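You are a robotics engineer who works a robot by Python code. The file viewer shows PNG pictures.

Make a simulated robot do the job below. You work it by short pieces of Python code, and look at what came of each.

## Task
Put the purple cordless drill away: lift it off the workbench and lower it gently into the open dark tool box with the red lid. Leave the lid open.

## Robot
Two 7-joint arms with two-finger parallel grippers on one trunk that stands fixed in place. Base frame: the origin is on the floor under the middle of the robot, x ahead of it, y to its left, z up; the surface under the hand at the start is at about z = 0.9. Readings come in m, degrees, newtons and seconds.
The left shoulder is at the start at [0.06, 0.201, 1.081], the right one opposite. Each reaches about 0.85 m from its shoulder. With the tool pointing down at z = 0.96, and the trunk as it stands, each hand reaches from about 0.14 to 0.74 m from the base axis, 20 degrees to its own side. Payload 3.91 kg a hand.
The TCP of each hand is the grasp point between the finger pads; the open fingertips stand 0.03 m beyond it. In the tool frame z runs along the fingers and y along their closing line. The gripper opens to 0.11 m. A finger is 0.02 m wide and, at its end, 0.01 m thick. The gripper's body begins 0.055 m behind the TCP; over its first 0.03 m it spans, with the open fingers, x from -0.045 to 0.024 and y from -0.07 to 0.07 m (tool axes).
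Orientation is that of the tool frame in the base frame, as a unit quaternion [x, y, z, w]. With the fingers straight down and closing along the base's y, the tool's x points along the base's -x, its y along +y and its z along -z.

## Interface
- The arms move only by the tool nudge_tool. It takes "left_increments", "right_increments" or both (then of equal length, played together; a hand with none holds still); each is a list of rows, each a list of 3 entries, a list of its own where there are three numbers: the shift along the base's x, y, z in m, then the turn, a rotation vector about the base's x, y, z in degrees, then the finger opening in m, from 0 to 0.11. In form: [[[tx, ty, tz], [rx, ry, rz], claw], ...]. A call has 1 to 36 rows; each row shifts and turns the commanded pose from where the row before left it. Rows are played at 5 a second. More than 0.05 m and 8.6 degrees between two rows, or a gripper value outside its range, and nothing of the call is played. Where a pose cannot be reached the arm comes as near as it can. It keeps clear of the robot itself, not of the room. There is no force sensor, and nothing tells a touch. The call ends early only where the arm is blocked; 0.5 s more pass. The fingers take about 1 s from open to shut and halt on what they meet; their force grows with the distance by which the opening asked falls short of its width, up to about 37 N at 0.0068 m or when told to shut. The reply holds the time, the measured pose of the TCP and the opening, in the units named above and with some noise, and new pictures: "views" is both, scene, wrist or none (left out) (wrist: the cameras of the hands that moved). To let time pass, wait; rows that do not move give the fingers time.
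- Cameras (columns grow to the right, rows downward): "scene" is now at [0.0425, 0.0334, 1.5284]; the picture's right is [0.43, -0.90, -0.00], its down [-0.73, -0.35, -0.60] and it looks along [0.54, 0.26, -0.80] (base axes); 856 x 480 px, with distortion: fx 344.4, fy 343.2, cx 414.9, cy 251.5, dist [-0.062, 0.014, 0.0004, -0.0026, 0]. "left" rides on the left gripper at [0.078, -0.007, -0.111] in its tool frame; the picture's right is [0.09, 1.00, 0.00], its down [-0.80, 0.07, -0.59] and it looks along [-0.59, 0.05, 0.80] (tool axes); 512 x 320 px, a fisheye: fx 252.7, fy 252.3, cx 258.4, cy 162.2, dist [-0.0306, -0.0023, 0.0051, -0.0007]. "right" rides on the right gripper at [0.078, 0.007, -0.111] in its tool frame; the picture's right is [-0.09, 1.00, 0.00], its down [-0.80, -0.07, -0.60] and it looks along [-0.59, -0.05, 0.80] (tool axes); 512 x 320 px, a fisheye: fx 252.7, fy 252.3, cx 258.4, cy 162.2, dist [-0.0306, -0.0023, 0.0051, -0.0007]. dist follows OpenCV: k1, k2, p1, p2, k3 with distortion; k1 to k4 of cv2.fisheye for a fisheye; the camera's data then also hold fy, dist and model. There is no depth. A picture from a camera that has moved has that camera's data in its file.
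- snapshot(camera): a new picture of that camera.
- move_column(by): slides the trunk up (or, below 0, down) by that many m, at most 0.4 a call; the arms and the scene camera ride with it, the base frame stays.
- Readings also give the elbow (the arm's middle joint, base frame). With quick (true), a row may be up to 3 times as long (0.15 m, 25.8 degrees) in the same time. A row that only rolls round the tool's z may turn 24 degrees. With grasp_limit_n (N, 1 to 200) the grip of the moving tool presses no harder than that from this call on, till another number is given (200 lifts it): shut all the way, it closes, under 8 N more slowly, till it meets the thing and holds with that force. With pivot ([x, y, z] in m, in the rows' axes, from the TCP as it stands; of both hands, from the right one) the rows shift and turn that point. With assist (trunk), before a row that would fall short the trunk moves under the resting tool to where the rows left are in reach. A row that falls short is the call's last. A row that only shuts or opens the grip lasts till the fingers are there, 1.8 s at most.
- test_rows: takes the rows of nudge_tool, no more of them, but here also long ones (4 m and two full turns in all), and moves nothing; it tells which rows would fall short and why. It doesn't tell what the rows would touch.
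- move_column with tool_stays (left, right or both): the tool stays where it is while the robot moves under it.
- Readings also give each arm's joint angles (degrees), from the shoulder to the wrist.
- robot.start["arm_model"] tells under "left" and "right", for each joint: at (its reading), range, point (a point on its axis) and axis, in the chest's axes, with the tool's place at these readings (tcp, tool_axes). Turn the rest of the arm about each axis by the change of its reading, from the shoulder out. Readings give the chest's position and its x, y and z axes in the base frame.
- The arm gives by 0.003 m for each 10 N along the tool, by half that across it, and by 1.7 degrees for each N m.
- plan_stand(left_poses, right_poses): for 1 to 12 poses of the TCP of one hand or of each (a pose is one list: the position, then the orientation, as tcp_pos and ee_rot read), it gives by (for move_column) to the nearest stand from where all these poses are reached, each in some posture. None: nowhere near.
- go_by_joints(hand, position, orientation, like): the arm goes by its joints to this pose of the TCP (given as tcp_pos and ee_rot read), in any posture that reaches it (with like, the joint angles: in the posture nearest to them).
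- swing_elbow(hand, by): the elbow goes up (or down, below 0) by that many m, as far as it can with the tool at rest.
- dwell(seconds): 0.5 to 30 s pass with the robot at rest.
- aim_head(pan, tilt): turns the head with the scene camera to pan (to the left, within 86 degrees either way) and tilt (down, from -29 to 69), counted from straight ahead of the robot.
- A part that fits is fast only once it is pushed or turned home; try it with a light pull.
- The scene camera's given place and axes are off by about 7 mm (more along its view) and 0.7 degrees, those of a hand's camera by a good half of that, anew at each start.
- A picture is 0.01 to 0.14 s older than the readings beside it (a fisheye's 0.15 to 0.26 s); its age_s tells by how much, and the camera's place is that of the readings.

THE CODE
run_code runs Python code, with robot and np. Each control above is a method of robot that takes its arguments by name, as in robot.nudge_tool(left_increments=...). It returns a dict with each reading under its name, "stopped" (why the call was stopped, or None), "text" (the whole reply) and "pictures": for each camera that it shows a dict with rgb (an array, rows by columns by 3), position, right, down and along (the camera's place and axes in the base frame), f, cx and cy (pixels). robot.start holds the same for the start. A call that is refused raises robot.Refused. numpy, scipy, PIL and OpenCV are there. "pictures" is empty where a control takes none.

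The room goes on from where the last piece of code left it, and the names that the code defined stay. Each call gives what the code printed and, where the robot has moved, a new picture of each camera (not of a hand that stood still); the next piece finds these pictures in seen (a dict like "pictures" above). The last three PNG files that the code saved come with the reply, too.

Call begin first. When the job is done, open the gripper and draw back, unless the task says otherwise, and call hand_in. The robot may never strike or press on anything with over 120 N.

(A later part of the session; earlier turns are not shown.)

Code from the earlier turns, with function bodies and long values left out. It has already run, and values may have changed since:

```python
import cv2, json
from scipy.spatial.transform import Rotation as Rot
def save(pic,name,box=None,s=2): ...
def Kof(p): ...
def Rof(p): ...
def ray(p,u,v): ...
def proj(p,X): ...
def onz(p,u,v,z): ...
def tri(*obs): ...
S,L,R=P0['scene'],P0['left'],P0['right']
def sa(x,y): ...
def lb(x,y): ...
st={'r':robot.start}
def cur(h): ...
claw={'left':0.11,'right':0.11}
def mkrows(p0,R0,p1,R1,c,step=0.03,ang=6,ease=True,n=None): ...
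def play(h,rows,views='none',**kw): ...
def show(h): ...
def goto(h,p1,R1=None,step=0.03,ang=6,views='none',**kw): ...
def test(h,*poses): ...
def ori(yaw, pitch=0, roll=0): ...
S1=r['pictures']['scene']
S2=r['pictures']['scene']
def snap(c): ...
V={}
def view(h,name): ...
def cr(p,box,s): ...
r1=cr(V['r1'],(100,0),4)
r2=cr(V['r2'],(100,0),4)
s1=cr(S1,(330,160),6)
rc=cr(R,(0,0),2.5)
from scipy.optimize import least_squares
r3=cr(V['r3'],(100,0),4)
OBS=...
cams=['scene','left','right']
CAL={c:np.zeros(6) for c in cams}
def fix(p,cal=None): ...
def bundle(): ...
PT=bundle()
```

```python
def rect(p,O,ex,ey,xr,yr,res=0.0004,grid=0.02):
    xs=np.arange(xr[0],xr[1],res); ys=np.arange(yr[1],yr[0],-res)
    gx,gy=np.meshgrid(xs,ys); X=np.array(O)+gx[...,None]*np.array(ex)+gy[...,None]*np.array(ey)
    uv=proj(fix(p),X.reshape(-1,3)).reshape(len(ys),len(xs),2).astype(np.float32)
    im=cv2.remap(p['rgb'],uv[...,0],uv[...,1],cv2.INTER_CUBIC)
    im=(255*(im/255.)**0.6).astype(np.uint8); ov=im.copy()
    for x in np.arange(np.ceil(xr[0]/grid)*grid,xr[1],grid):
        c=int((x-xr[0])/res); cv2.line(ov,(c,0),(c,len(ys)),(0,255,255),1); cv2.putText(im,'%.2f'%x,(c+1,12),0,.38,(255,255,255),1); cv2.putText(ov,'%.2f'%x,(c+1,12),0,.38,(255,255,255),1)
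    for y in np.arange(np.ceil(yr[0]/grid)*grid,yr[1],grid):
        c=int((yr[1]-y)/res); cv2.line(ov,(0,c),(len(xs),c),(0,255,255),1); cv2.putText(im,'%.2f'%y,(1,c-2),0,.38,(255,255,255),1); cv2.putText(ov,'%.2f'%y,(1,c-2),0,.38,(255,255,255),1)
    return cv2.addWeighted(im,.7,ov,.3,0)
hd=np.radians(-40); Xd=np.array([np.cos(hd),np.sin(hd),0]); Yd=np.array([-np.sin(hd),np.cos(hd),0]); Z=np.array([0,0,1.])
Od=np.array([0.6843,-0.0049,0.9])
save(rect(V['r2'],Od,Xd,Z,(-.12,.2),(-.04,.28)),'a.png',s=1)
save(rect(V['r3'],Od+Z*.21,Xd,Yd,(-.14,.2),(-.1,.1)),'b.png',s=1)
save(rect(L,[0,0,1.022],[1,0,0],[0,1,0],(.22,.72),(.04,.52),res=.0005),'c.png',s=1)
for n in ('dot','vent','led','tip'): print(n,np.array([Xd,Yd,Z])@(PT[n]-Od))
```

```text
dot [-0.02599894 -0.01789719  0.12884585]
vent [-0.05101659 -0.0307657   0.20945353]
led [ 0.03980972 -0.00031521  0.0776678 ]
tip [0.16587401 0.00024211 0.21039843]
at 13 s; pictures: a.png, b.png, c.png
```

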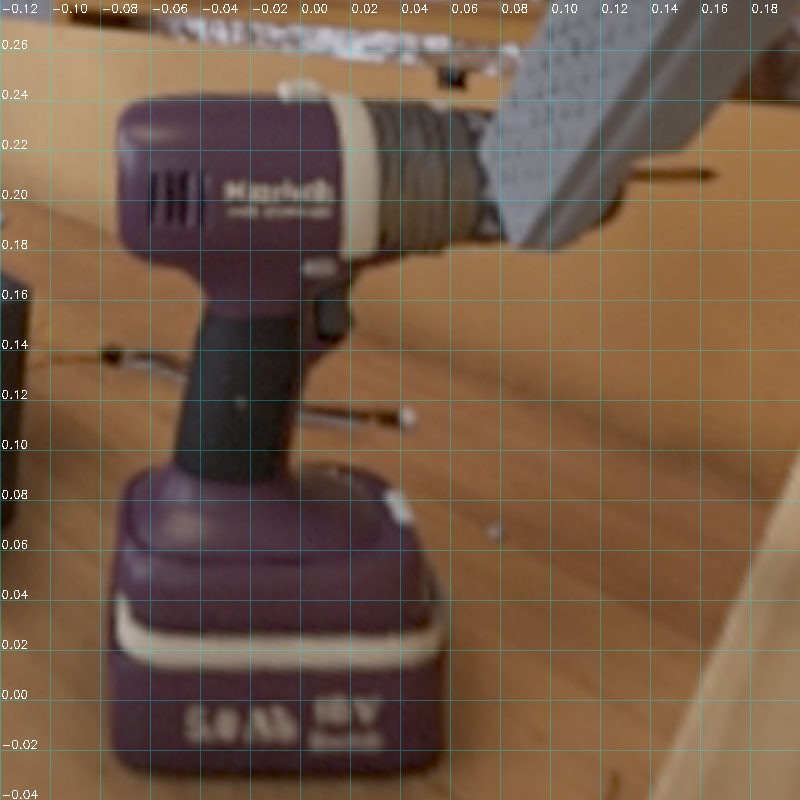

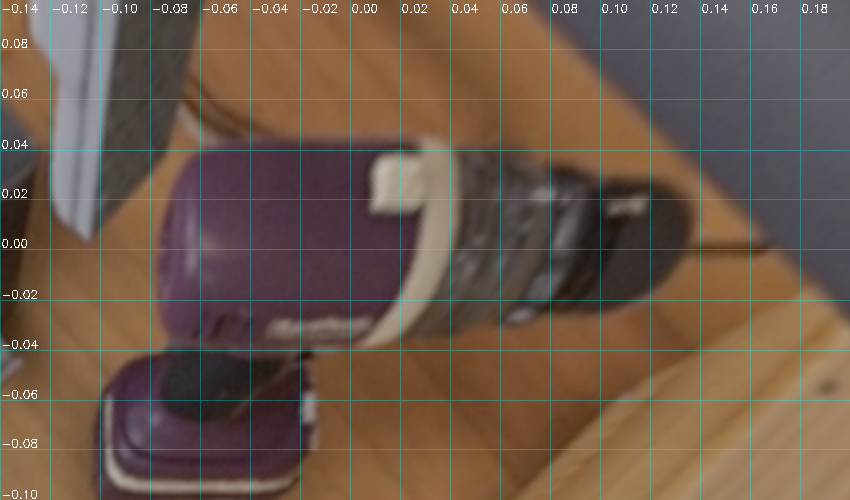

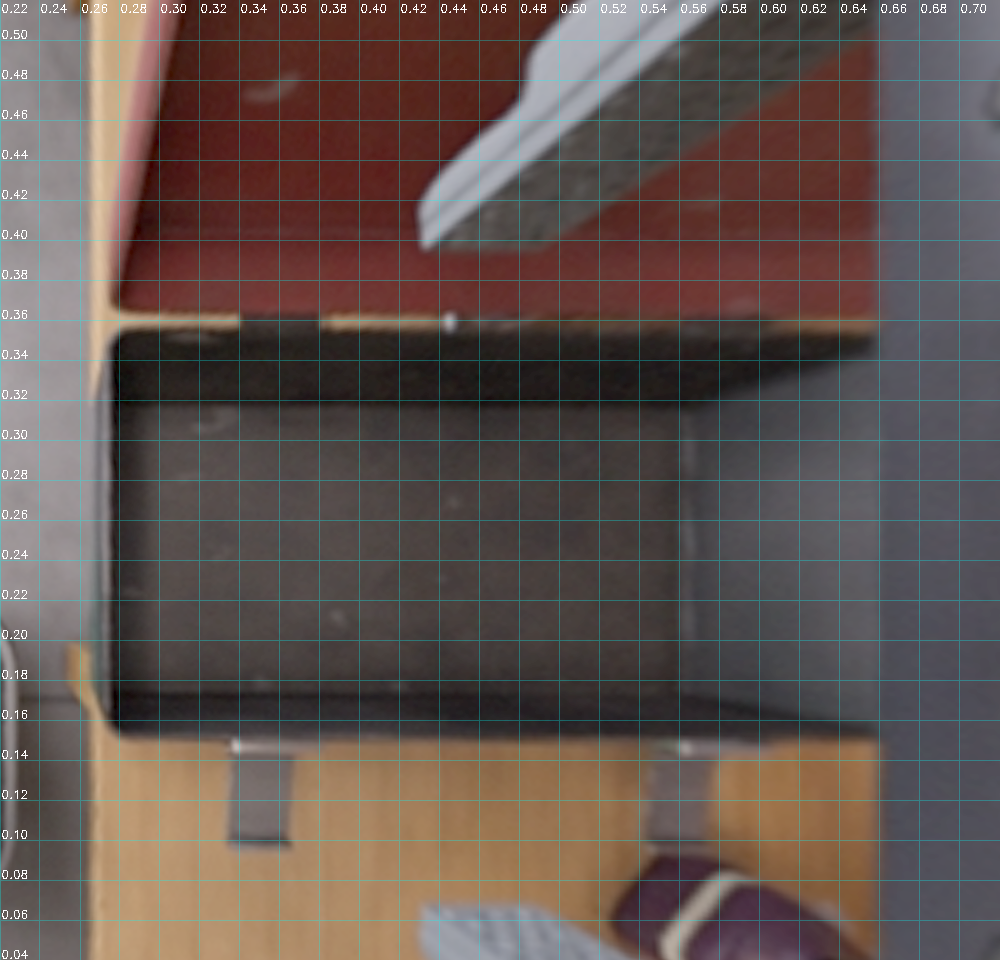

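```python
goto('right',[0.46,-0.16,1.28],ori(25,15))
goto('right',[0.42,-0.24,1.22],ori(52,40))
G=Od+Xd*(-0.005)+Z*0.208
print(G)
for pit in (0,10,15,20,25):
    Rg=ori(-40,pit); a=Rg.as_matrix()[:,2]
    print(pit,test('left',([0.45,0.15,1.30],ori(-20,pit)),(G-a*.11,Rg),(G,Rg),(G+Z*.05,Rg),([0.58,0.0,1.28],ori(-25,pit)),([0.46,0.255,1.28],ori(0,pit)),([0.44,0.255,1.11],ori(0,pit)),([0.40,0.255,1.25],ori(0,pit))))
```

```text
right [ 0.4594 -0.1634  1.2793] [-0.215  0.968  0.03   0.127] 0.1099 [-39.7, 12.8, -21.4, 71.1, -12.2, 88.2, -9.0] elbow [0.1169, -0.2708, 1.4053]
right [ 0.4193 -0.239   1.2191] [-0.412  0.845  0.149  0.307] 0.1099 [-29.4, -6.7, -31.6, 97.5, 10.7, 65.4, -61.6] elbow [0.0247, -0.3338, 1.39]
[ 0.68046978 -0.00168606  1.108     ]
0 left hand would fall short: row 2, 3, 4, 5, 6 (row 2: joint 6 at its end (1 is at the shoulder); short by 0.154 m and 11.0 degrees; another posture of the arm reaches the last pose; with assist the robot looks for a place from which the rows are in reach)
10 left hand would fall short: row 2, 3, 4, 5 (row 2: joint 4, 6 at its end (1 is at the shoulder); short by 0.06 m and 4.0 degrees; another posture of the arm reaches the last pose; with assist the robot looks for a place from which the rows are in reach)
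15 left hand would fall short: row 2, 3, 4, 5 (row 2: joint 4 at its end (1 is at the shoulder); short by 0.02 m and 2.0 degrees; another posture of the arm reaches the last pose; with assist the robot looks for a place from which the rows are in reach)
20 every row is in reach
25 every row is in reach
at 18 s; pictures: scene, right
```

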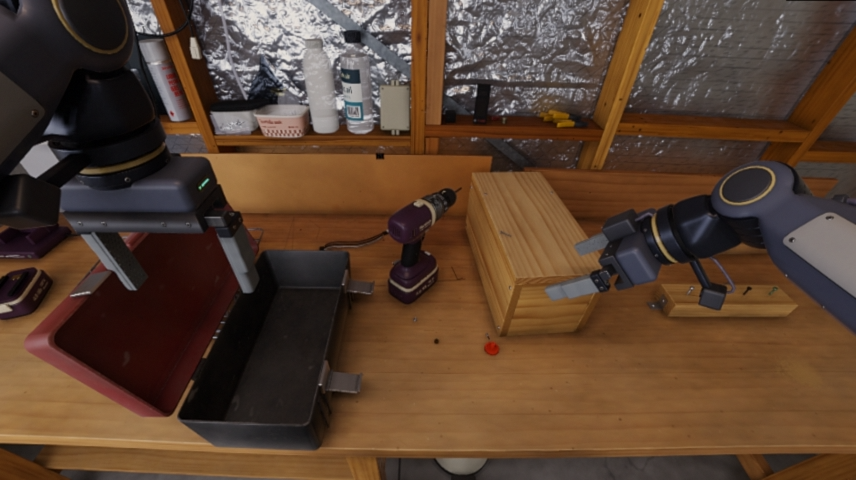

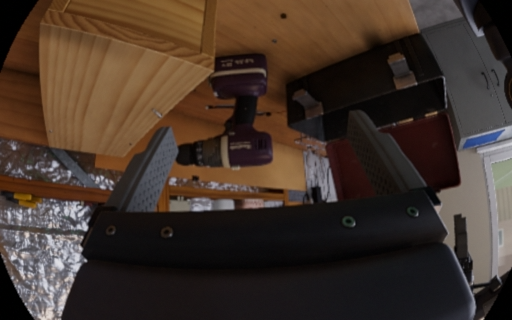

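```python
def trif(*obs): return tri(*[(fix(p),u,v) for p,u,v in obs])
D=np.array([Xd,Yd,Z])
b=trif(r1(583,703),r2(472,464)); print('button',b,D@(b[0]-Od))
st['r']=robot.move_column(by=0.05); show('left'); show('right')
PIT=22; Rg=ori(-40,PIT); a=Rg.as_matrix()[:,2]
G=Od+Xd*(-0.007)+Z*0.212
t=test('left',([0.45,0.15,1.33],ori(-20,PIT)),(G-a*.12,Rg),(G,Rg)); print(t)
if 'every row' in t:
    goto('left',[0.45,0.15,1.33],ori(-20,PIT))
    view('left','l1')['cam']='left'
    goto('left',G-a*.12,Rg)
    view('left','l2')['cam']='left'
    save(V['l1'],'a.png',(100,0,420,220),4)
    save(V['l2'],'b.png',(100,0,420,220),4)
```

```text
button (array([ 0.6741, -0.0214,  1.0797]), [0.0, 0.0]) [ 0.00279234 -0.01919617  0.1797    ]
left [0.3008 0.2266 1.3723] [0. 1. 0. 0.] 0.1099 [48.9, -12.1, 60.7, 77.4, -9.9, 112.2, 7.4] elbow [0.0151, 0.2667, 1.4605]
right [ 0.4184 -0.2373  1.269 ] [-0.412  0.845  0.149  0.307] 0.1099 [-32.5, -7.0, -34.2, 97.5, 10.1, 65.2, -61.0] elbow [0.0273, -0.3373, 1.4394]
every row is in reach
left [0.4492 0.1508 1.3305] [ 0.171  0.967 -0.032  0.188] 0.1099 [30.9, 17.0, 75.5, 78.9, -39.3, 88.6, 17.3] elbow [0.1441, 0.361, 1.4178]
left [0.4494 0.1508 1.3305] [ 0.171  0.967 -0.031  0.188] 0.1099 [30.8, 17.0, 75.4, 78.9, -39.3, 88.6, 17.3] elbow [0.1441, 0.361, 1.4178]
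left [0.6447 0.0266 1.2221] [ 0.337  0.923 -0.066  0.176] 0.1099 [-3.9, 56.9, 59.3, 41.3, -60.9, 87.7, -4.8] elbow [0.3443, 0.2483, 1.3082]
left [0.6444 0.027  1.2222] [ 0.336  0.923 -0.066  0.177] 0.1099 [-3.8, 56.9, 59.3, 41.5, -60.9, 87.6, -4.7] elbow [0.3425, 0.2481, 1.308]
at 26 s; pictures: scene, right, left, a.png, b.png
```

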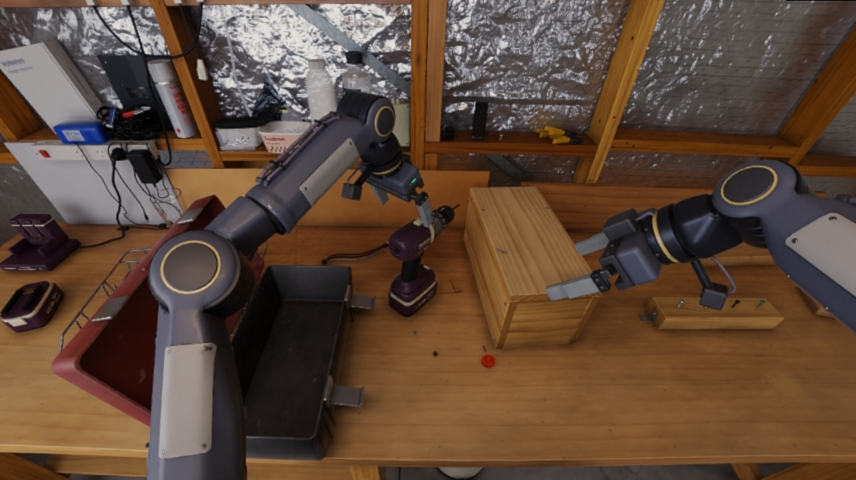

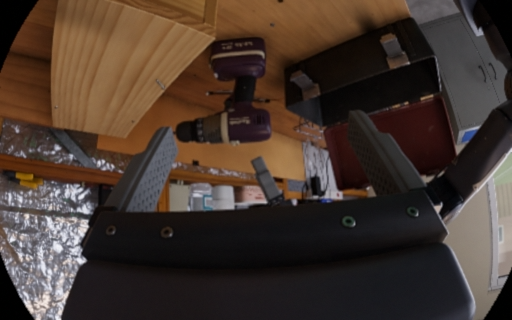

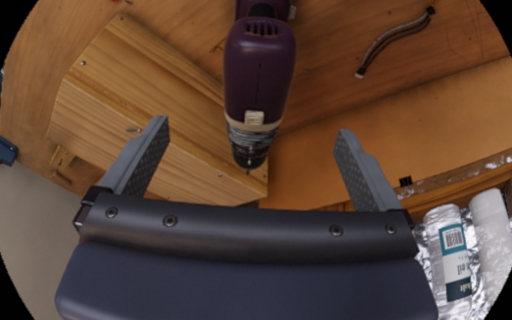

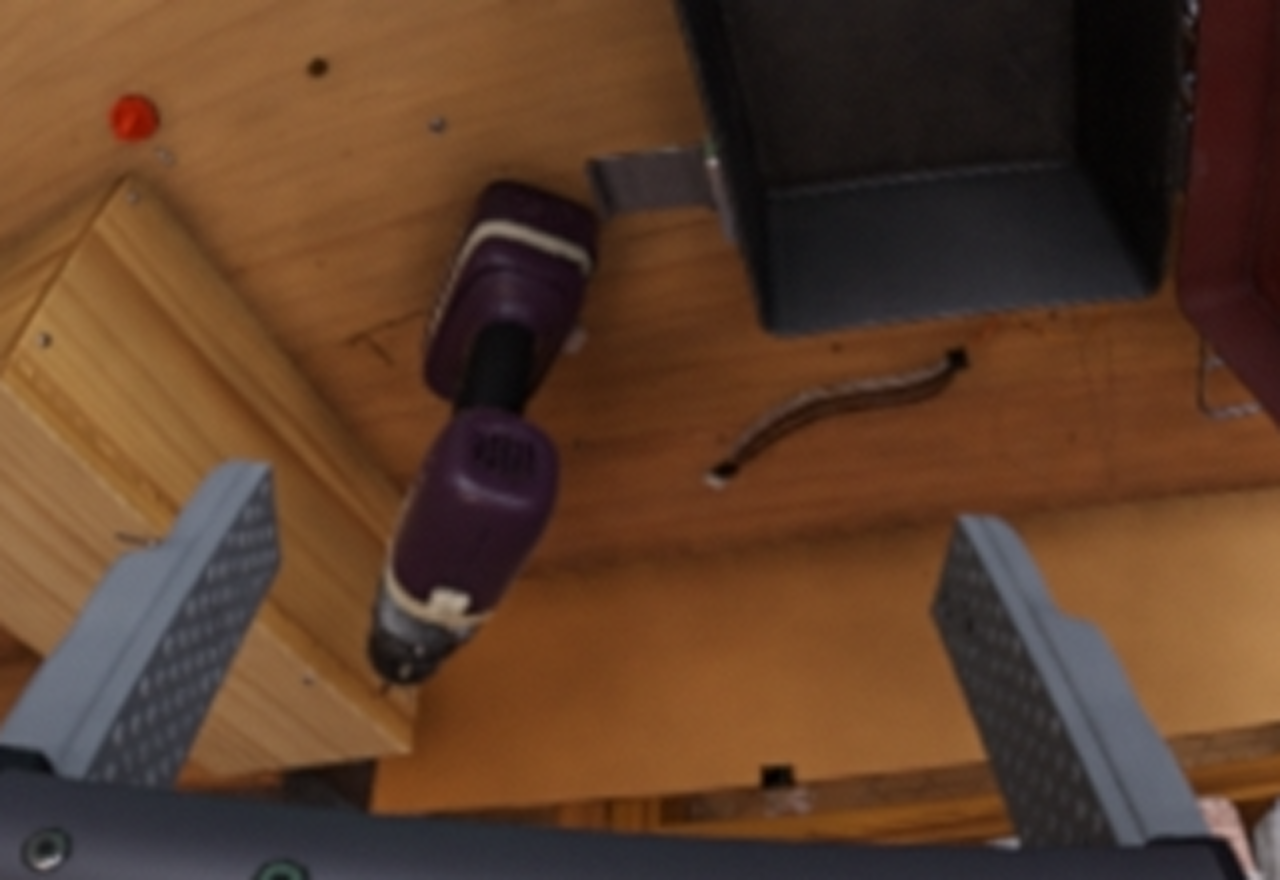

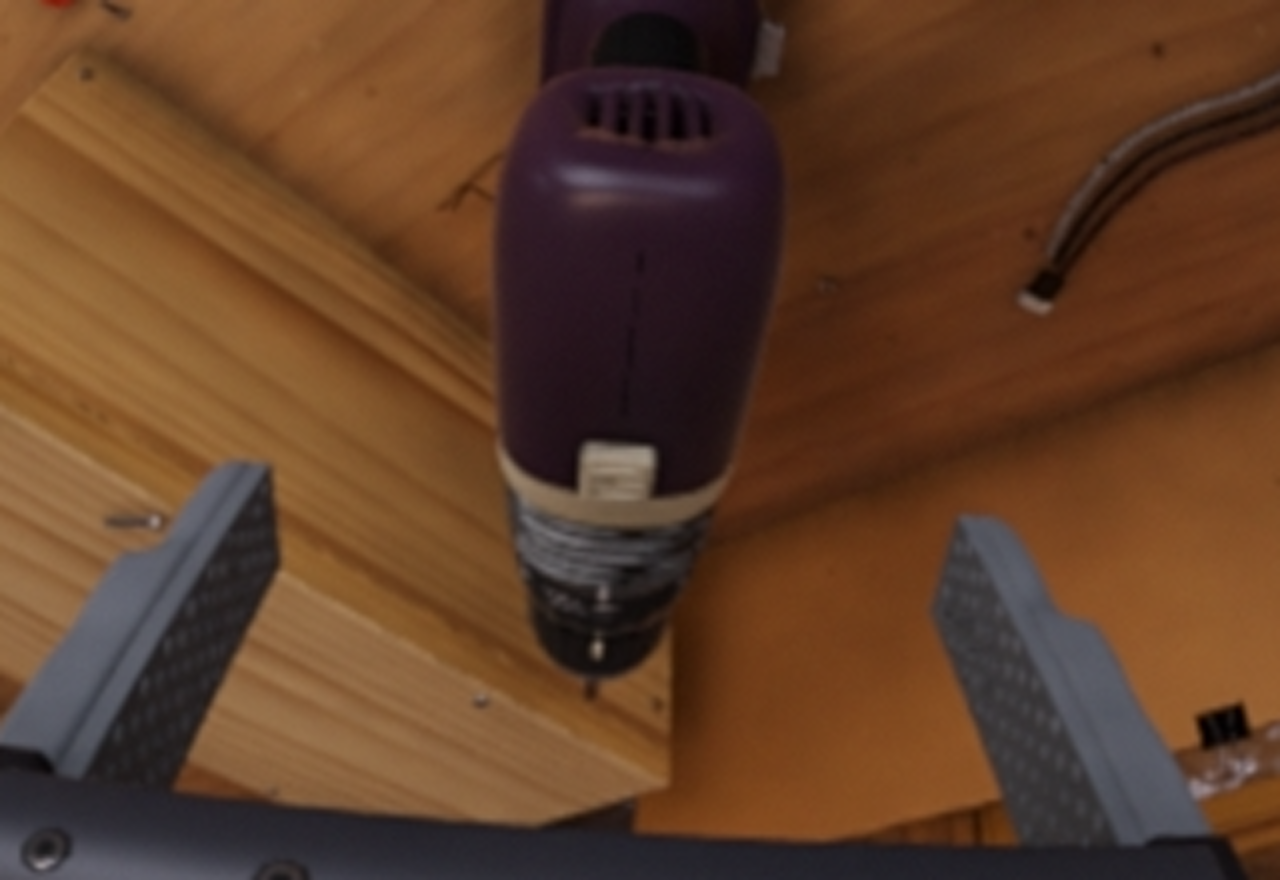

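```python
l1=cr(V['l1'],(100,0),4); l2=cr(V['l2'],(100,0),4)
OBS['red'].append(l1(134,117)); OBS['nut'].append(l1(317,67)); OBS['screw'].append(l1(436,124))
OBS['mark']+= [l1(365,336),l2(467,187)]
OBS['tip']+=[l2(590,699),l1(382,693)]
OBS['switch']+=[l1(449,601),l2(618,471)]
OBS['cable']+=[l1(716,482),l2(1035,301)]
OBS['nail1'].append(l1(45,340)); OBS['nail2']+=[l1(134,197),l2(87,73)]
OBS['boxFR'].append(l1(772,330))
OBS['boxFL']=[l1(1158,292),(S1,264,251.5)]
OBS['flFL']=[l1(1075,162),sa(632,393),lb(722,447)]
PT=bundle()
for n in ('switch','tip','led'): print(n,D@(PT[n]-Od))
for xy in [(640,255),(625,413)]: print('seam',D@(onz(fix(V['l2']),*l2(*xy)[1:],1.142)-Od))
for xy in [(498,250),(783,200),(500,440),(735,460)]: print('side',D@(onz(fix(V['l2']),*l2(*xy)[1:],1.113)-Od))
# fingertip midpoint vs the TCP's axis
p,Rm=V['l2']['tcp']
print(proj(fix(V['l2']),[p+Rm.apply([.01,s*.055,.03]) for s in (-1,1)]), l2(270,465)[1:],l2(960,517)[1:])
```

```text
scene [-0.0019 -0.004   0.0001] [ 0.93  0.12 -0.89]
left [ 0.0014 -0.0029 -0.0001] [-0.21  0.12 -0.03]
right [ 0.0002 -0.002   0.005 ] [-0.34 -0.3   0.24]
red [ 0.4869 -0.1697  0.9054] [0.3, 0.3, 0.2, 0.3, 0.5, 1.2, 0.3]
nut [ 0.5041 -0.0505  0.9052] [0.5, 0.1, 0.1, 0.0, 0.2, 0.8, 0.0]
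screw [ 0.5628 -0.0027  0.9045] [0.5, 0.1, 0.1, 0.4, 0.5, 0.2]
mark [ 0.6997 -0.1136  0.9011] [0.8, 0.6, 1.0, 0.1, 0.2, 0.1, 0.9]
tip [ 0.8105 -0.1121  1.112 ] [0.5, 1.0, 0.2, 0.2, 0.5, 0.5]
led [ 0.7143 -0.0315  0.9787] [0.4, 0.3, 0.4, 0.2, 0.1]
switch [ 0.6845 -0.0054  1.1448] [0.0, 0.2, 0.1, 0.3, 1.0, 0.2]
dot [ 0.653  -0.0024  1.0293] [0.4, 0.2, 0.4, 0.7]
vent [0.6256 0.0039 1.1097] [0.4, 0.2, 0.6, 1.1]
crate [ 0.5195 -0.1898  1.0885] [0.5, 0.3, 0.8, 0.7, 1.4]
cable [0.8964 0.0818 0.9067] [0.1, 0.0, 0.2, 0.3, 0.2]
nail1 [ 0.5309 -0.1895  1.0513] [0.2, 0.1, 0.2, 0.1]
nail2 [ 0.5315 -0.19    0.9203] [0.2, 0.3, 0.3, 0.2, 0.3]
latchA [0.5978 0.0908 0.9934] [0.6, 0.6, 0.6, 0.5]
boxNR [0.2759 0.1547 1.0218] [0.1, 0.1]
boxNL [0.2722 0.347  1.0315] [0.4, 0.4]
boxFR [0.6618 0.156  1.0232] [0.3, 1.0, 1.2, 0.5, 1.2, 0.6]
boxFL [0.6749 0.3599 1.0087] [0.0, 0.0]
flFL [0.6601 0.3447 0.9021] [0.2, 0.3, 0.5]
switch [ 4.89144753e-04 -2.36107422e-04  2.44845944e-01]
tip [ 0.16561553 -0.00100452  0.21197044]
led [ 0.04008945 -0.0010408   0.07865918]
seam [-0.05724488 -0.00033566  0.242     ]
seam [-1.49695146e-02  1.47216336e-04  2.42000000e-01]
side [-0.03502894 -0.03060351  0.213     ]
side [-0.05509108  0.02888506  0.213     ]
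side [ 0.02744085 -0.03091507  0.213     ]
side [0.02795663 0.03154581 0.213     ]
[[169.57771482 114.0562844 ]
 [337.8532062  127.02317647]] (167.125, 115.875) (339.625, 128.875)
at 26 s; pictures: none, as the robot has not moved
```

```python
goto('left',G-a*.04,Rg,step=0.015)
goto('left',G,Rg,step=0.01)
view('left','l3')['cam']='left'
print(D@(cur('left')[0]-Od),(cur('left')[1]*Rg.inv()).as_rotvec(degrees=True))
view('right','r4')['cam']='right'
save(rect(V['r4'],Od-Yd*.055,Xd,Z,(-.14,.2),(-.04,.36)),'a.png',s=1)
```

```text
left [0.6663 0.0092 1.1499] [ 0.336  0.922 -0.065  0.18 ] 0.1099 [-1.6, 63.3, 58.8, 45.4, -64.8, 79.5, -2.5] elbow [0.362, 0.2463, 1.2757]
left [6.7940e-01 7.0000e-04 1.1126e+00] [ 0.336  0.922 -0.065  0.18 ] 0.1099 [-2.0, 67.2, 56.7, 43.8, -65.4, 76.1, -3.3] elbow [0.3711, 0.2389, 1.2578]
left [6.7930e-01 6.0000e-04 1.1126e+00] [ 0.336  0.922 -0.065  0.18 ] 0.1099 [-2.0, 67.1, 56.7, 43.8, -65.4, 76.1, -3.2] elbow [0.3711, 0.2389, 1.2578]
[-0.00736555  0.00099931  0.2126    ] [ 0.00289618 -0.09460495 -0.03376885]
right [ 0.4187 -0.2378  1.2692] [-0.413  0.845  0.149  0.306] 0.1099 [-32.5, -7.3, -34.1, 97.9, 10.0, 65.1, -61.0] elbow [0.0242, -0.3395, 1.4407]
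at 31 s; pictures: scene, left, a.png
```

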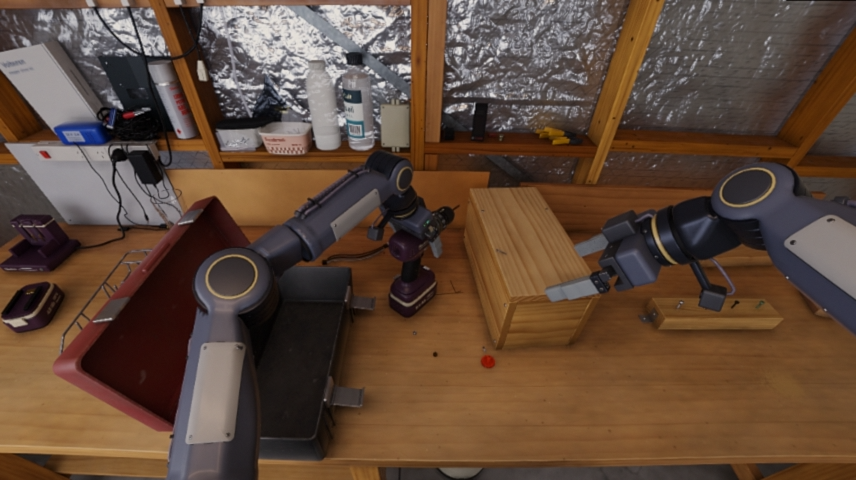

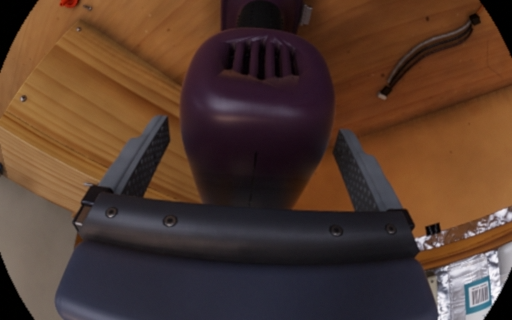

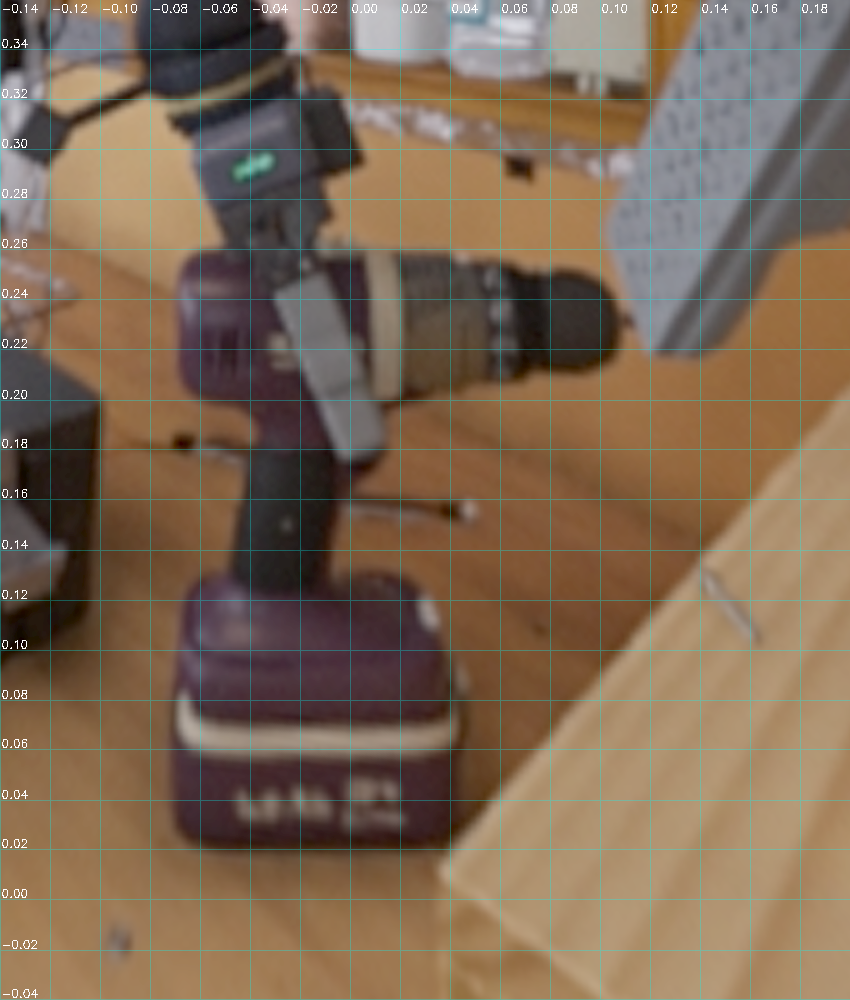

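```python
z3=[0,0,0]
rows=[[(-Yd*0.001).tolist(),z3,0.095]]+[[z3,z3,c] for c in (0.08,0.072,0.066,0.060,0.054,0.0,0.0)]
play('left',rows); claw['left']=0.0
view('left','l4')['cam']='left'
Pg,Rg0,_=cur('left')
play('left',[[[0,0,d],z3,0.0] for d in (0.001,0.002,0.003,0.004,0.004,0.003,0.002,0.001)])
view('left','l5')['cam']='left'
print('moved',cur('left')[0]-Pg,(cur('left')[1]*Rg0.inv()).as_rotvec(degrees=True))
view('right','r5')['cam']='right'
save(rect(V['r5'],Od,Xd,Z,(-.14,.2),(-.06,.32)),'a.png',s=1)
save(np.hstack([V['l4']['rgb'][:220,140:380],V['l5']['rgb'][:220,140:380]]),'b.png',s=3)
```

```text
left [0.6789 0.     1.1115] [ 0.335  0.923 -0.066  0.178] 0.0618 [-1.9, 67.1, 56.7, 44.2, -65.2, 75.9, -2.9] elbow [0.3722, 0.2379, 1.2585]
left [6.7940e-01 4.0000e-04 1.1326e+00] [ 0.334  0.923 -0.067  0.179] 0.0621 [-3.6, 66.0, 56.6, 41.4, -64.1, 78.2, -4.2] elbow [0.3686, 0.2287, 1.2686]
moved [0.0005 0.0004 0.0211] [-0.16453637 -0.05981057  0.09292409]
right [ 0.4205 -0.2379  1.2689] [-0.413  0.845  0.149  0.306] 0.1099 [-32.5, -7.5, -34.0, 98.0, 9.8, 65.1, -60.8] elbow [0.0252, -0.3394, 1.4379]
at 38 s; pictures: scene, left, a.png, b.png
```

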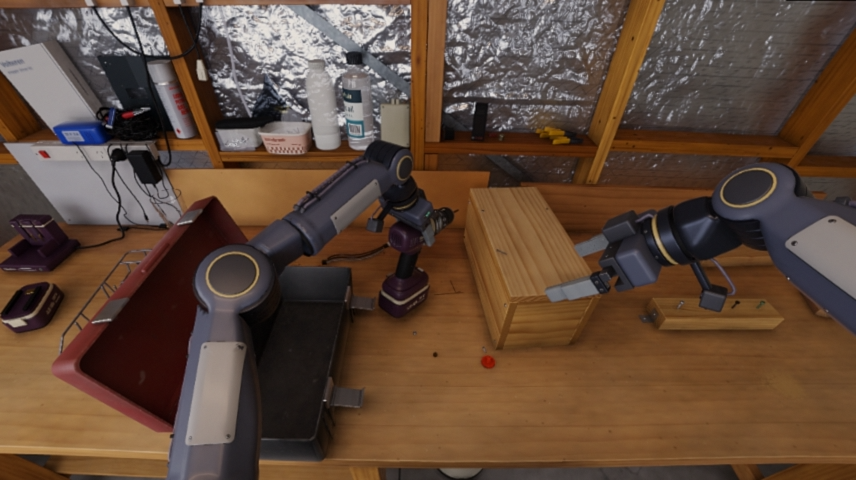

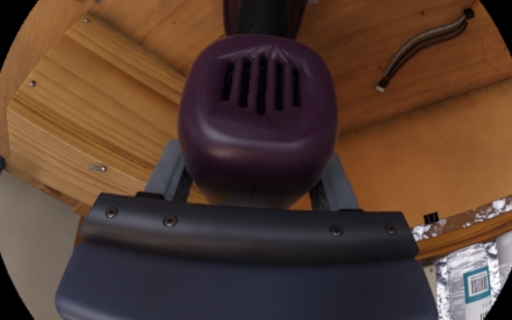

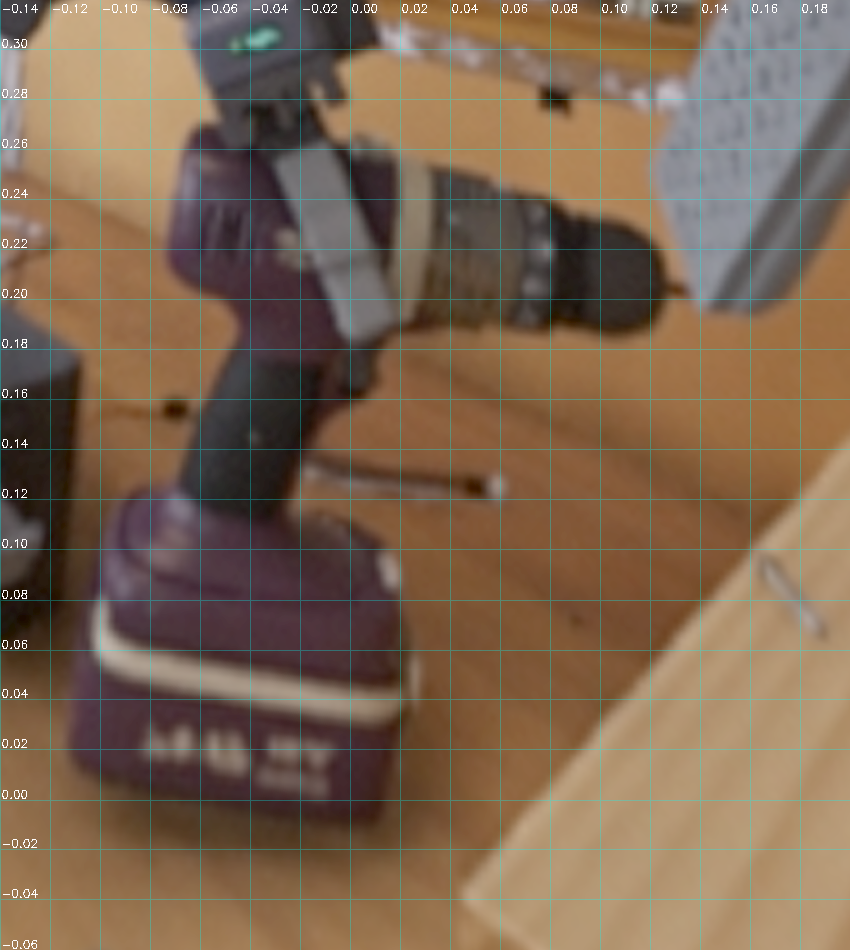

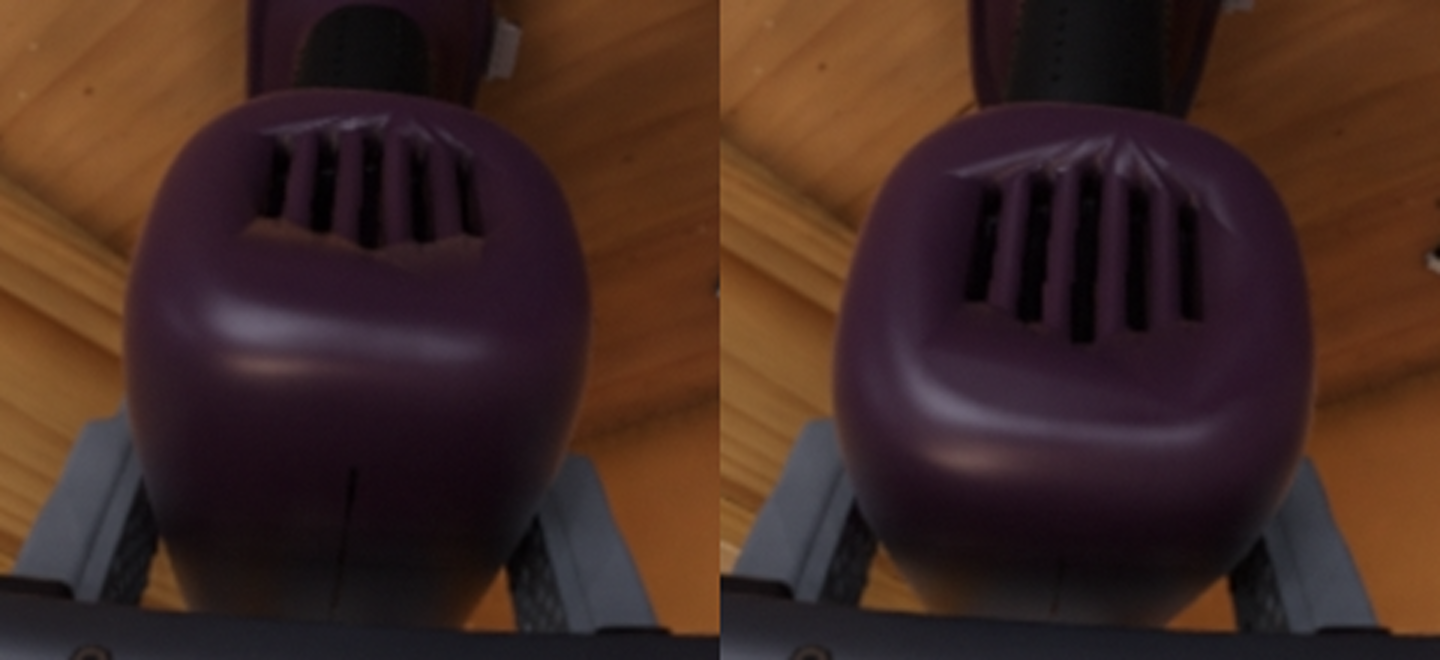

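```python
st['r']=robot.dwell(seconds=4)
view('left','l6')['cam']='left'
view('right','r6')['cam']='right'
save(np.hstack([rect(V[k],Od,Xd,Z,(-.14,.16),(-.06,.32),res=.0005) for k in ('r5','r6')]),'a.png',s=1)
save(np.hstack([V['l5']['rgb'][:220,140:380],V['l6']['rgb'][:220,140:380]]),'b.png',s=3)
def shift(pa,pb,box):
    A=cv2.cvtColor(pa['rgb'],cv2.COLOR_RGB2GRAY).astype(np.float32);B=cv2.cvtColor(pb['rgb'],cv2.COLOR_RGB2GRAY).astype(np.float32)
    x0,y0,x1,y1=box; m=25; X0=max(0,x0-m);Y0=max(0,y0-m)
    s=4; T=cv2.resize(A[y0:y1,x0:x1],None,fx=s,fy=s,interpolation=cv2.INTER_CUBIC); I=cv2.resize(B[Y0:y1+m,X0:x1+m],None,fx=s,fy=s,interpolation=cv2.INTER_CUBIC)
    c=cv2.matchTemplate(I,T,cv2.TM_CCOEFF_NORMED); _,q,_,l=cv2.minMaxLoc(c); return l[0]/s+X0-x0,l[1]/s+Y0-y0,round(q,2)
VENT=(215,45,305,120)
print(shift(V['l5'],V['l6'],VENT))
```

```text
left [6.7940e-01 3.0000e-04 1.1324e+00] [ 0.334  0.923 -0.067  0.179] 0.0621 [-3.6, 66.0, 56.6, 41.4, -64.1, 78.2, -4.1] elbow [0.3686, 0.2287, 1.2686]
right [ 0.4205 -0.2379  1.2688] [-0.413  0.845  0.149  0.306] 0.1099 [-32.5, -7.5, -34.0, 98.0, 9.8, 65.0, -60.8] elbow [0.0252, -0.3394, 1.4379]
(0.0, 0.0, 1.0)
at 43 s; pictures: scene, a.png, b.png
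```

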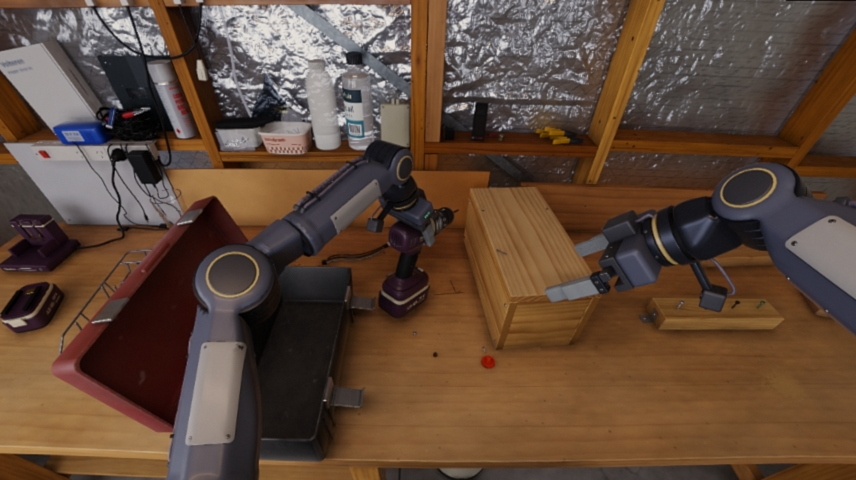

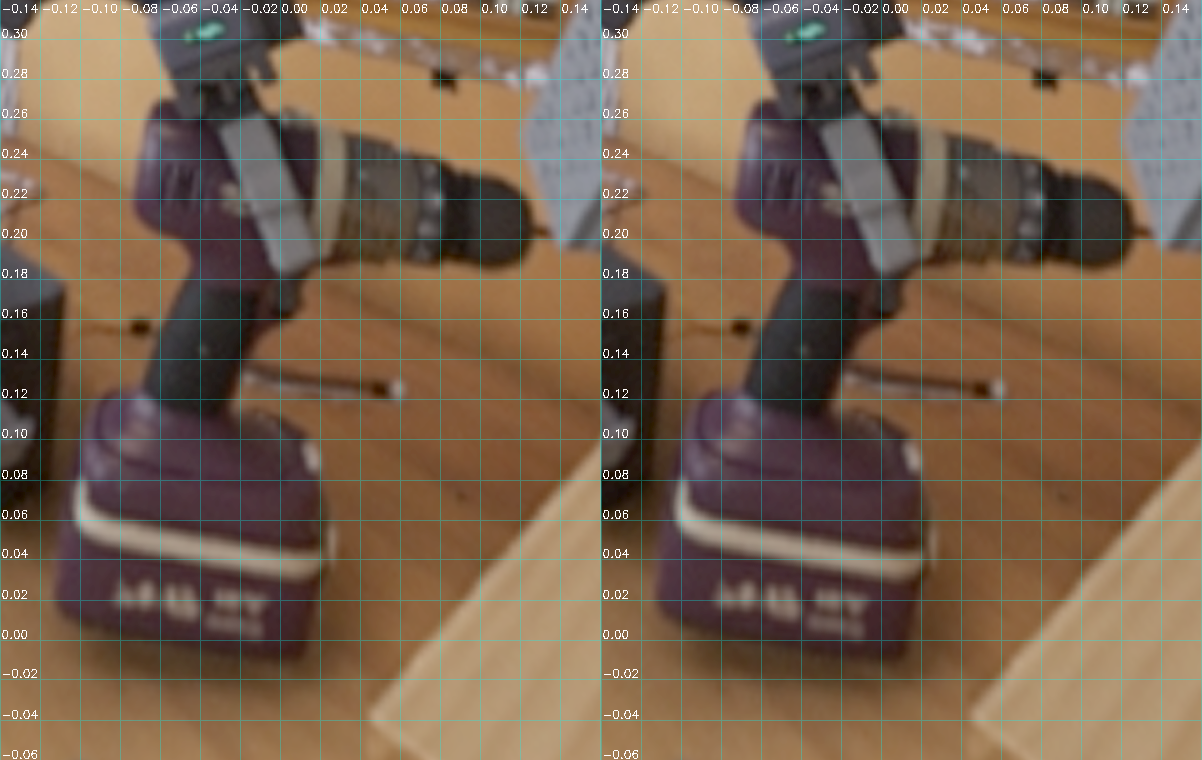

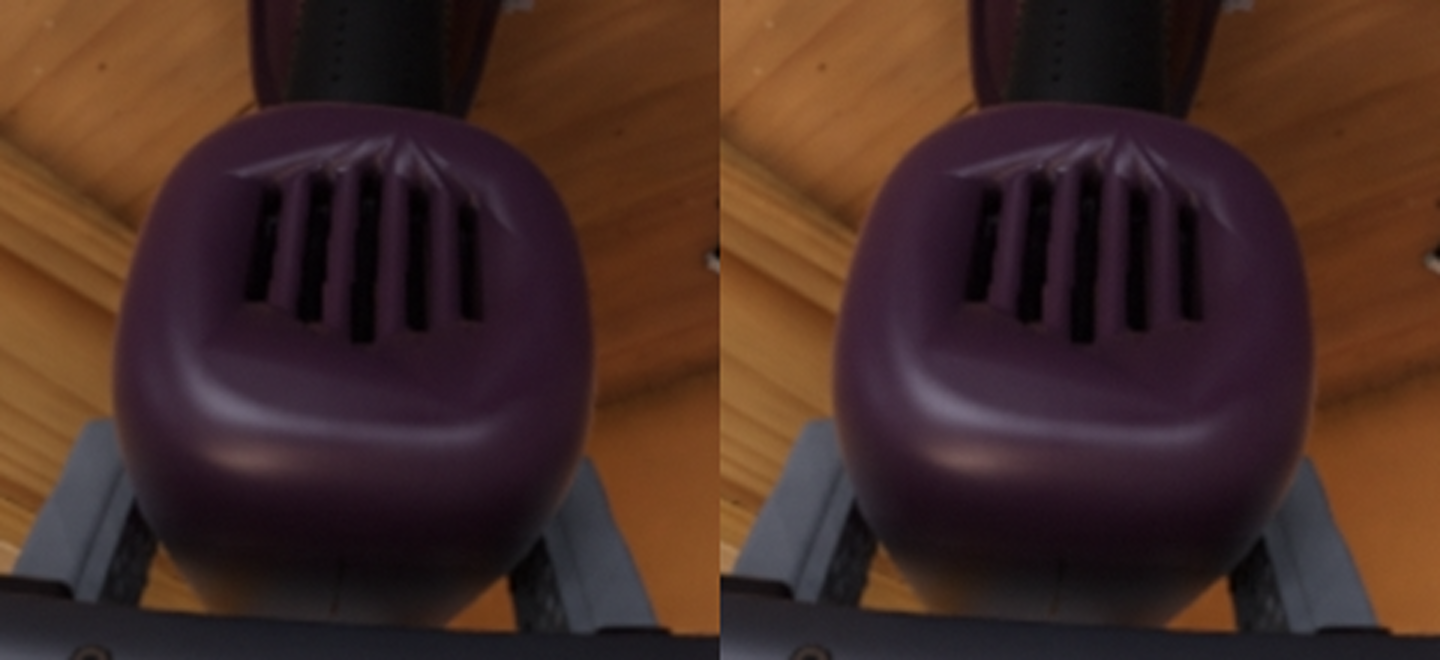

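```python
W1=np.array([0.679,-0.003,1.245]); W2=np.array([0.63,0.0,1.29]); W3=np.array([0.50,0.13,1.29]); W4=np.array([0.46,0.252,1.29])
t=test('left',(W1,Rg),(W2,Rg),(W3,ori(-15,PIT)),(W4,ori(0,PIT)),([0.46,0.252,1.11],ori(0,PIT))); print(t)
if 'every row' in t:
    goto('left',W1,Rg,step=0.01)
    view('left','l7')['cam']='left'
    print(shift(V['l5'],V['l7'],VENT))
    view('right','r7')['cam']='right'
    save(V['r7'],'a.png',(100,0,420,220),4)
```

```text
left hand would fall short: row 1 (row 1: joint 4 at its end (1 is at the shoulder); short by 0.007 m and 0.0 degrees; another posture of the arm reaches the last pose; with assist the robot looks for a place from which the rows are in reach)
at 43 s; pictures: scene
```

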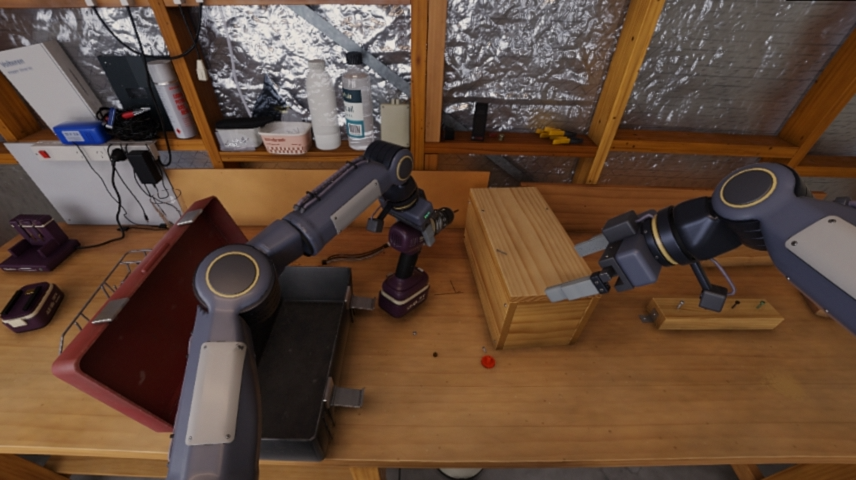

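```python
W1=np.array([0.675,-0.004,1.205]); W2=np.array([0.60,-0.005,1.29])
t=test('left',(W1,Rg),(W2,Rg),(W3,ori(-15,PIT)),(W4,ori(0,PIT)),([0.46,0.252,1.11],ori(0,PIT))); print(t)
if 'every row' in t:
    goto('left',W1,Rg,step=0.008)
    view('left','l7')['cam']='left'
    s=shift(V['l5'],V['l7'],VENT); print(s)
    if abs(s[1])<4:
        goto('left',W2,Rg,step=0.01)
        view('left','l8')['cam']='left'
        print(shift(V['l5'],V['l8'],VENT))
    view('right','r7')['cam']='right'
    save(V['r7'],'a.png',(100,0,420,220),4)
```

```text
every row is in reach
left [ 0.675  -0.0047  1.2043] [ 0.336  0.923 -0.065  0.178] 0.0621 [-12.1, 64.2, 55.3, 27.1, -62.4, 87.9, -9.5] elbow [0.3576, 0.1928, 1.2944]
left [ 0.675  -0.0046  1.2042] [ 0.336  0.923 -0.065  0.178] 0.0621 [-12.1, 64.2, 55.3, 27.1, -62.4, 87.9, -9.5] elbow [0.3576, 0.1928, 1.2944]
(0.0, 0.0, 0.99)
left [ 0.5986 -0.0049  1.2909] [ 0.335  0.922 -0.064  0.183] 0.0621 [-10.4, 52.2, 61.0, 40.3, -61.1, 94.1, 0.4] elbow [0.3248, 0.2268, 1.3434]
left [ 0.5985 -0.0046  1.2911] [ 0.335  0.922 -0.064  0.183] 0.0621 [-10.4, 52.1, 61.0, 40.4, -61.1, 94.1, 0.4] elbow [0.3217, 0.2254, 1.3419]
(0.25, 0.0, 0.99)
right [ 0.4204 -0.2379  1.2688] [-0.413  0.845  0.149  0.306] 0.1099 [-33.3, -7.4, -34.7, 97.9, 9.7, 65.0, -60.7] elbow [0.0252, -0.3394, 1.4379]
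at 53 s; pictures: scene, left, a.png
```

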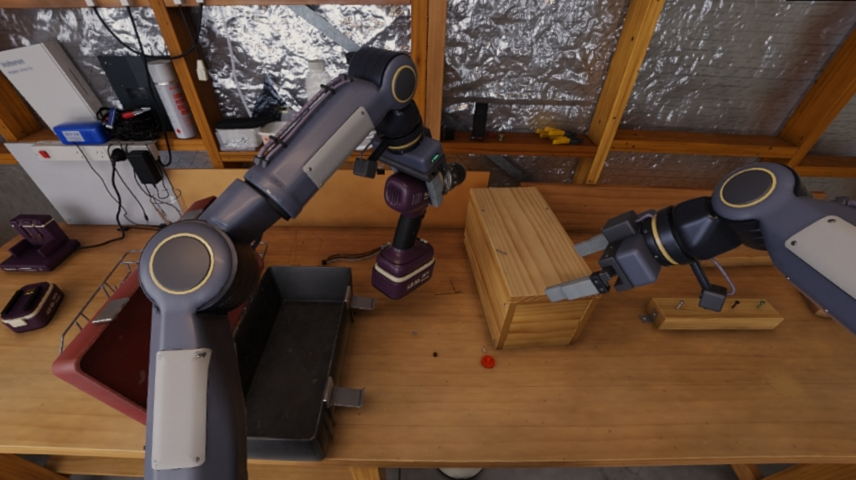

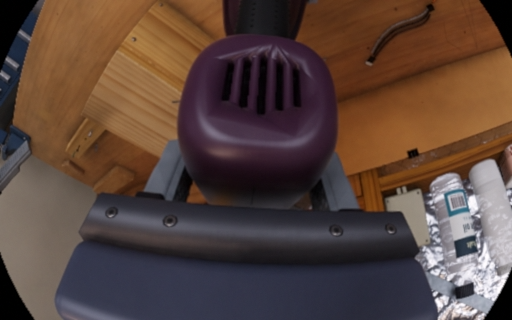

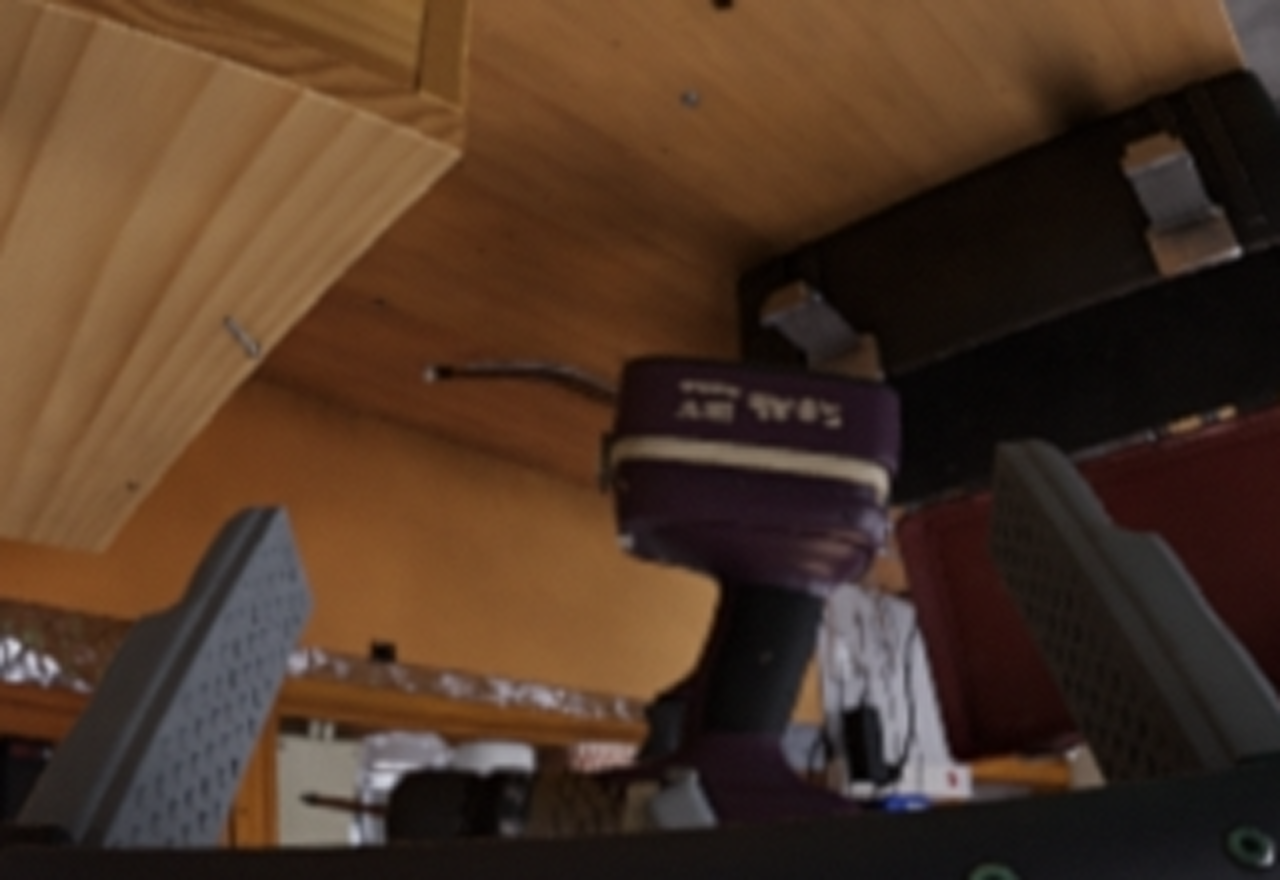

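```python
W4=np.array([0.47,0.252,1.29]); Rb=ori(0,PIT)
t=test('left',(W4,Rb),([0.47,0.252,1.12],Rb),([0.435,0.252,1.11],Rb)); print(t)
if 'every row' in t:
    goto('left',W4,Rb,step=0.012,ang=2)
    view('left','l9')['cam']='left'
    print(shift(V['l5'],V['l9'],VENT))
    t=test('right',([0.42,-0.14,1.27],ori(85,45))); print(t)
    if 'every row' in t: goto('right',[0.42,-0.14,1.27],ori(85,45))
    view('right','r8')['cam']='right'
    save(rect(V['r8'],[0,0.252,0],[1,0,0],Z,(.24,.72),(.88,1.38),res=.0005),'a.png',s=1)
```

```text
every row is in reach
left [0.4719 0.2526 1.2899] [ 0.003  0.982 -0.003  0.189] 0.0621 [47.2, 11.2, 70.7, 83.2, -36.6, 79.8, 20.0] elbow [0.1027, 0.3589, 1.4268]
left [0.4716 0.2526 1.29  ] [ 0.004  0.982 -0.002  0.189] 0.0621 [47.2, 11.2, 70.7, 83.2, -36.6, 79.8, 19.9] elbow [0.1073, 0.3596, 1.4243]
(1.5, 0.25, 0.87)
every row is in reach
right [ 0.4194 -0.1412  1.2705] [-0.624  0.681  0.259  0.283] 0.1099 [-33.8, 6.9, -34.3, 91.5, 29.3, 80.1, -90.3] elbow [0.0933, -0.2938, 1.4531]
right [ 0.4193 -0.1409  1.2702] [-0.623  0.682  0.259  0.283] 0.1099 [-33.8, 6.9, -34.2, 91.6, 29.3, 80.1, -90.3] elbow [0.0933, -0.2938, 1.4531]
at 65 s; pictures: scene, right, left, a.png
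```

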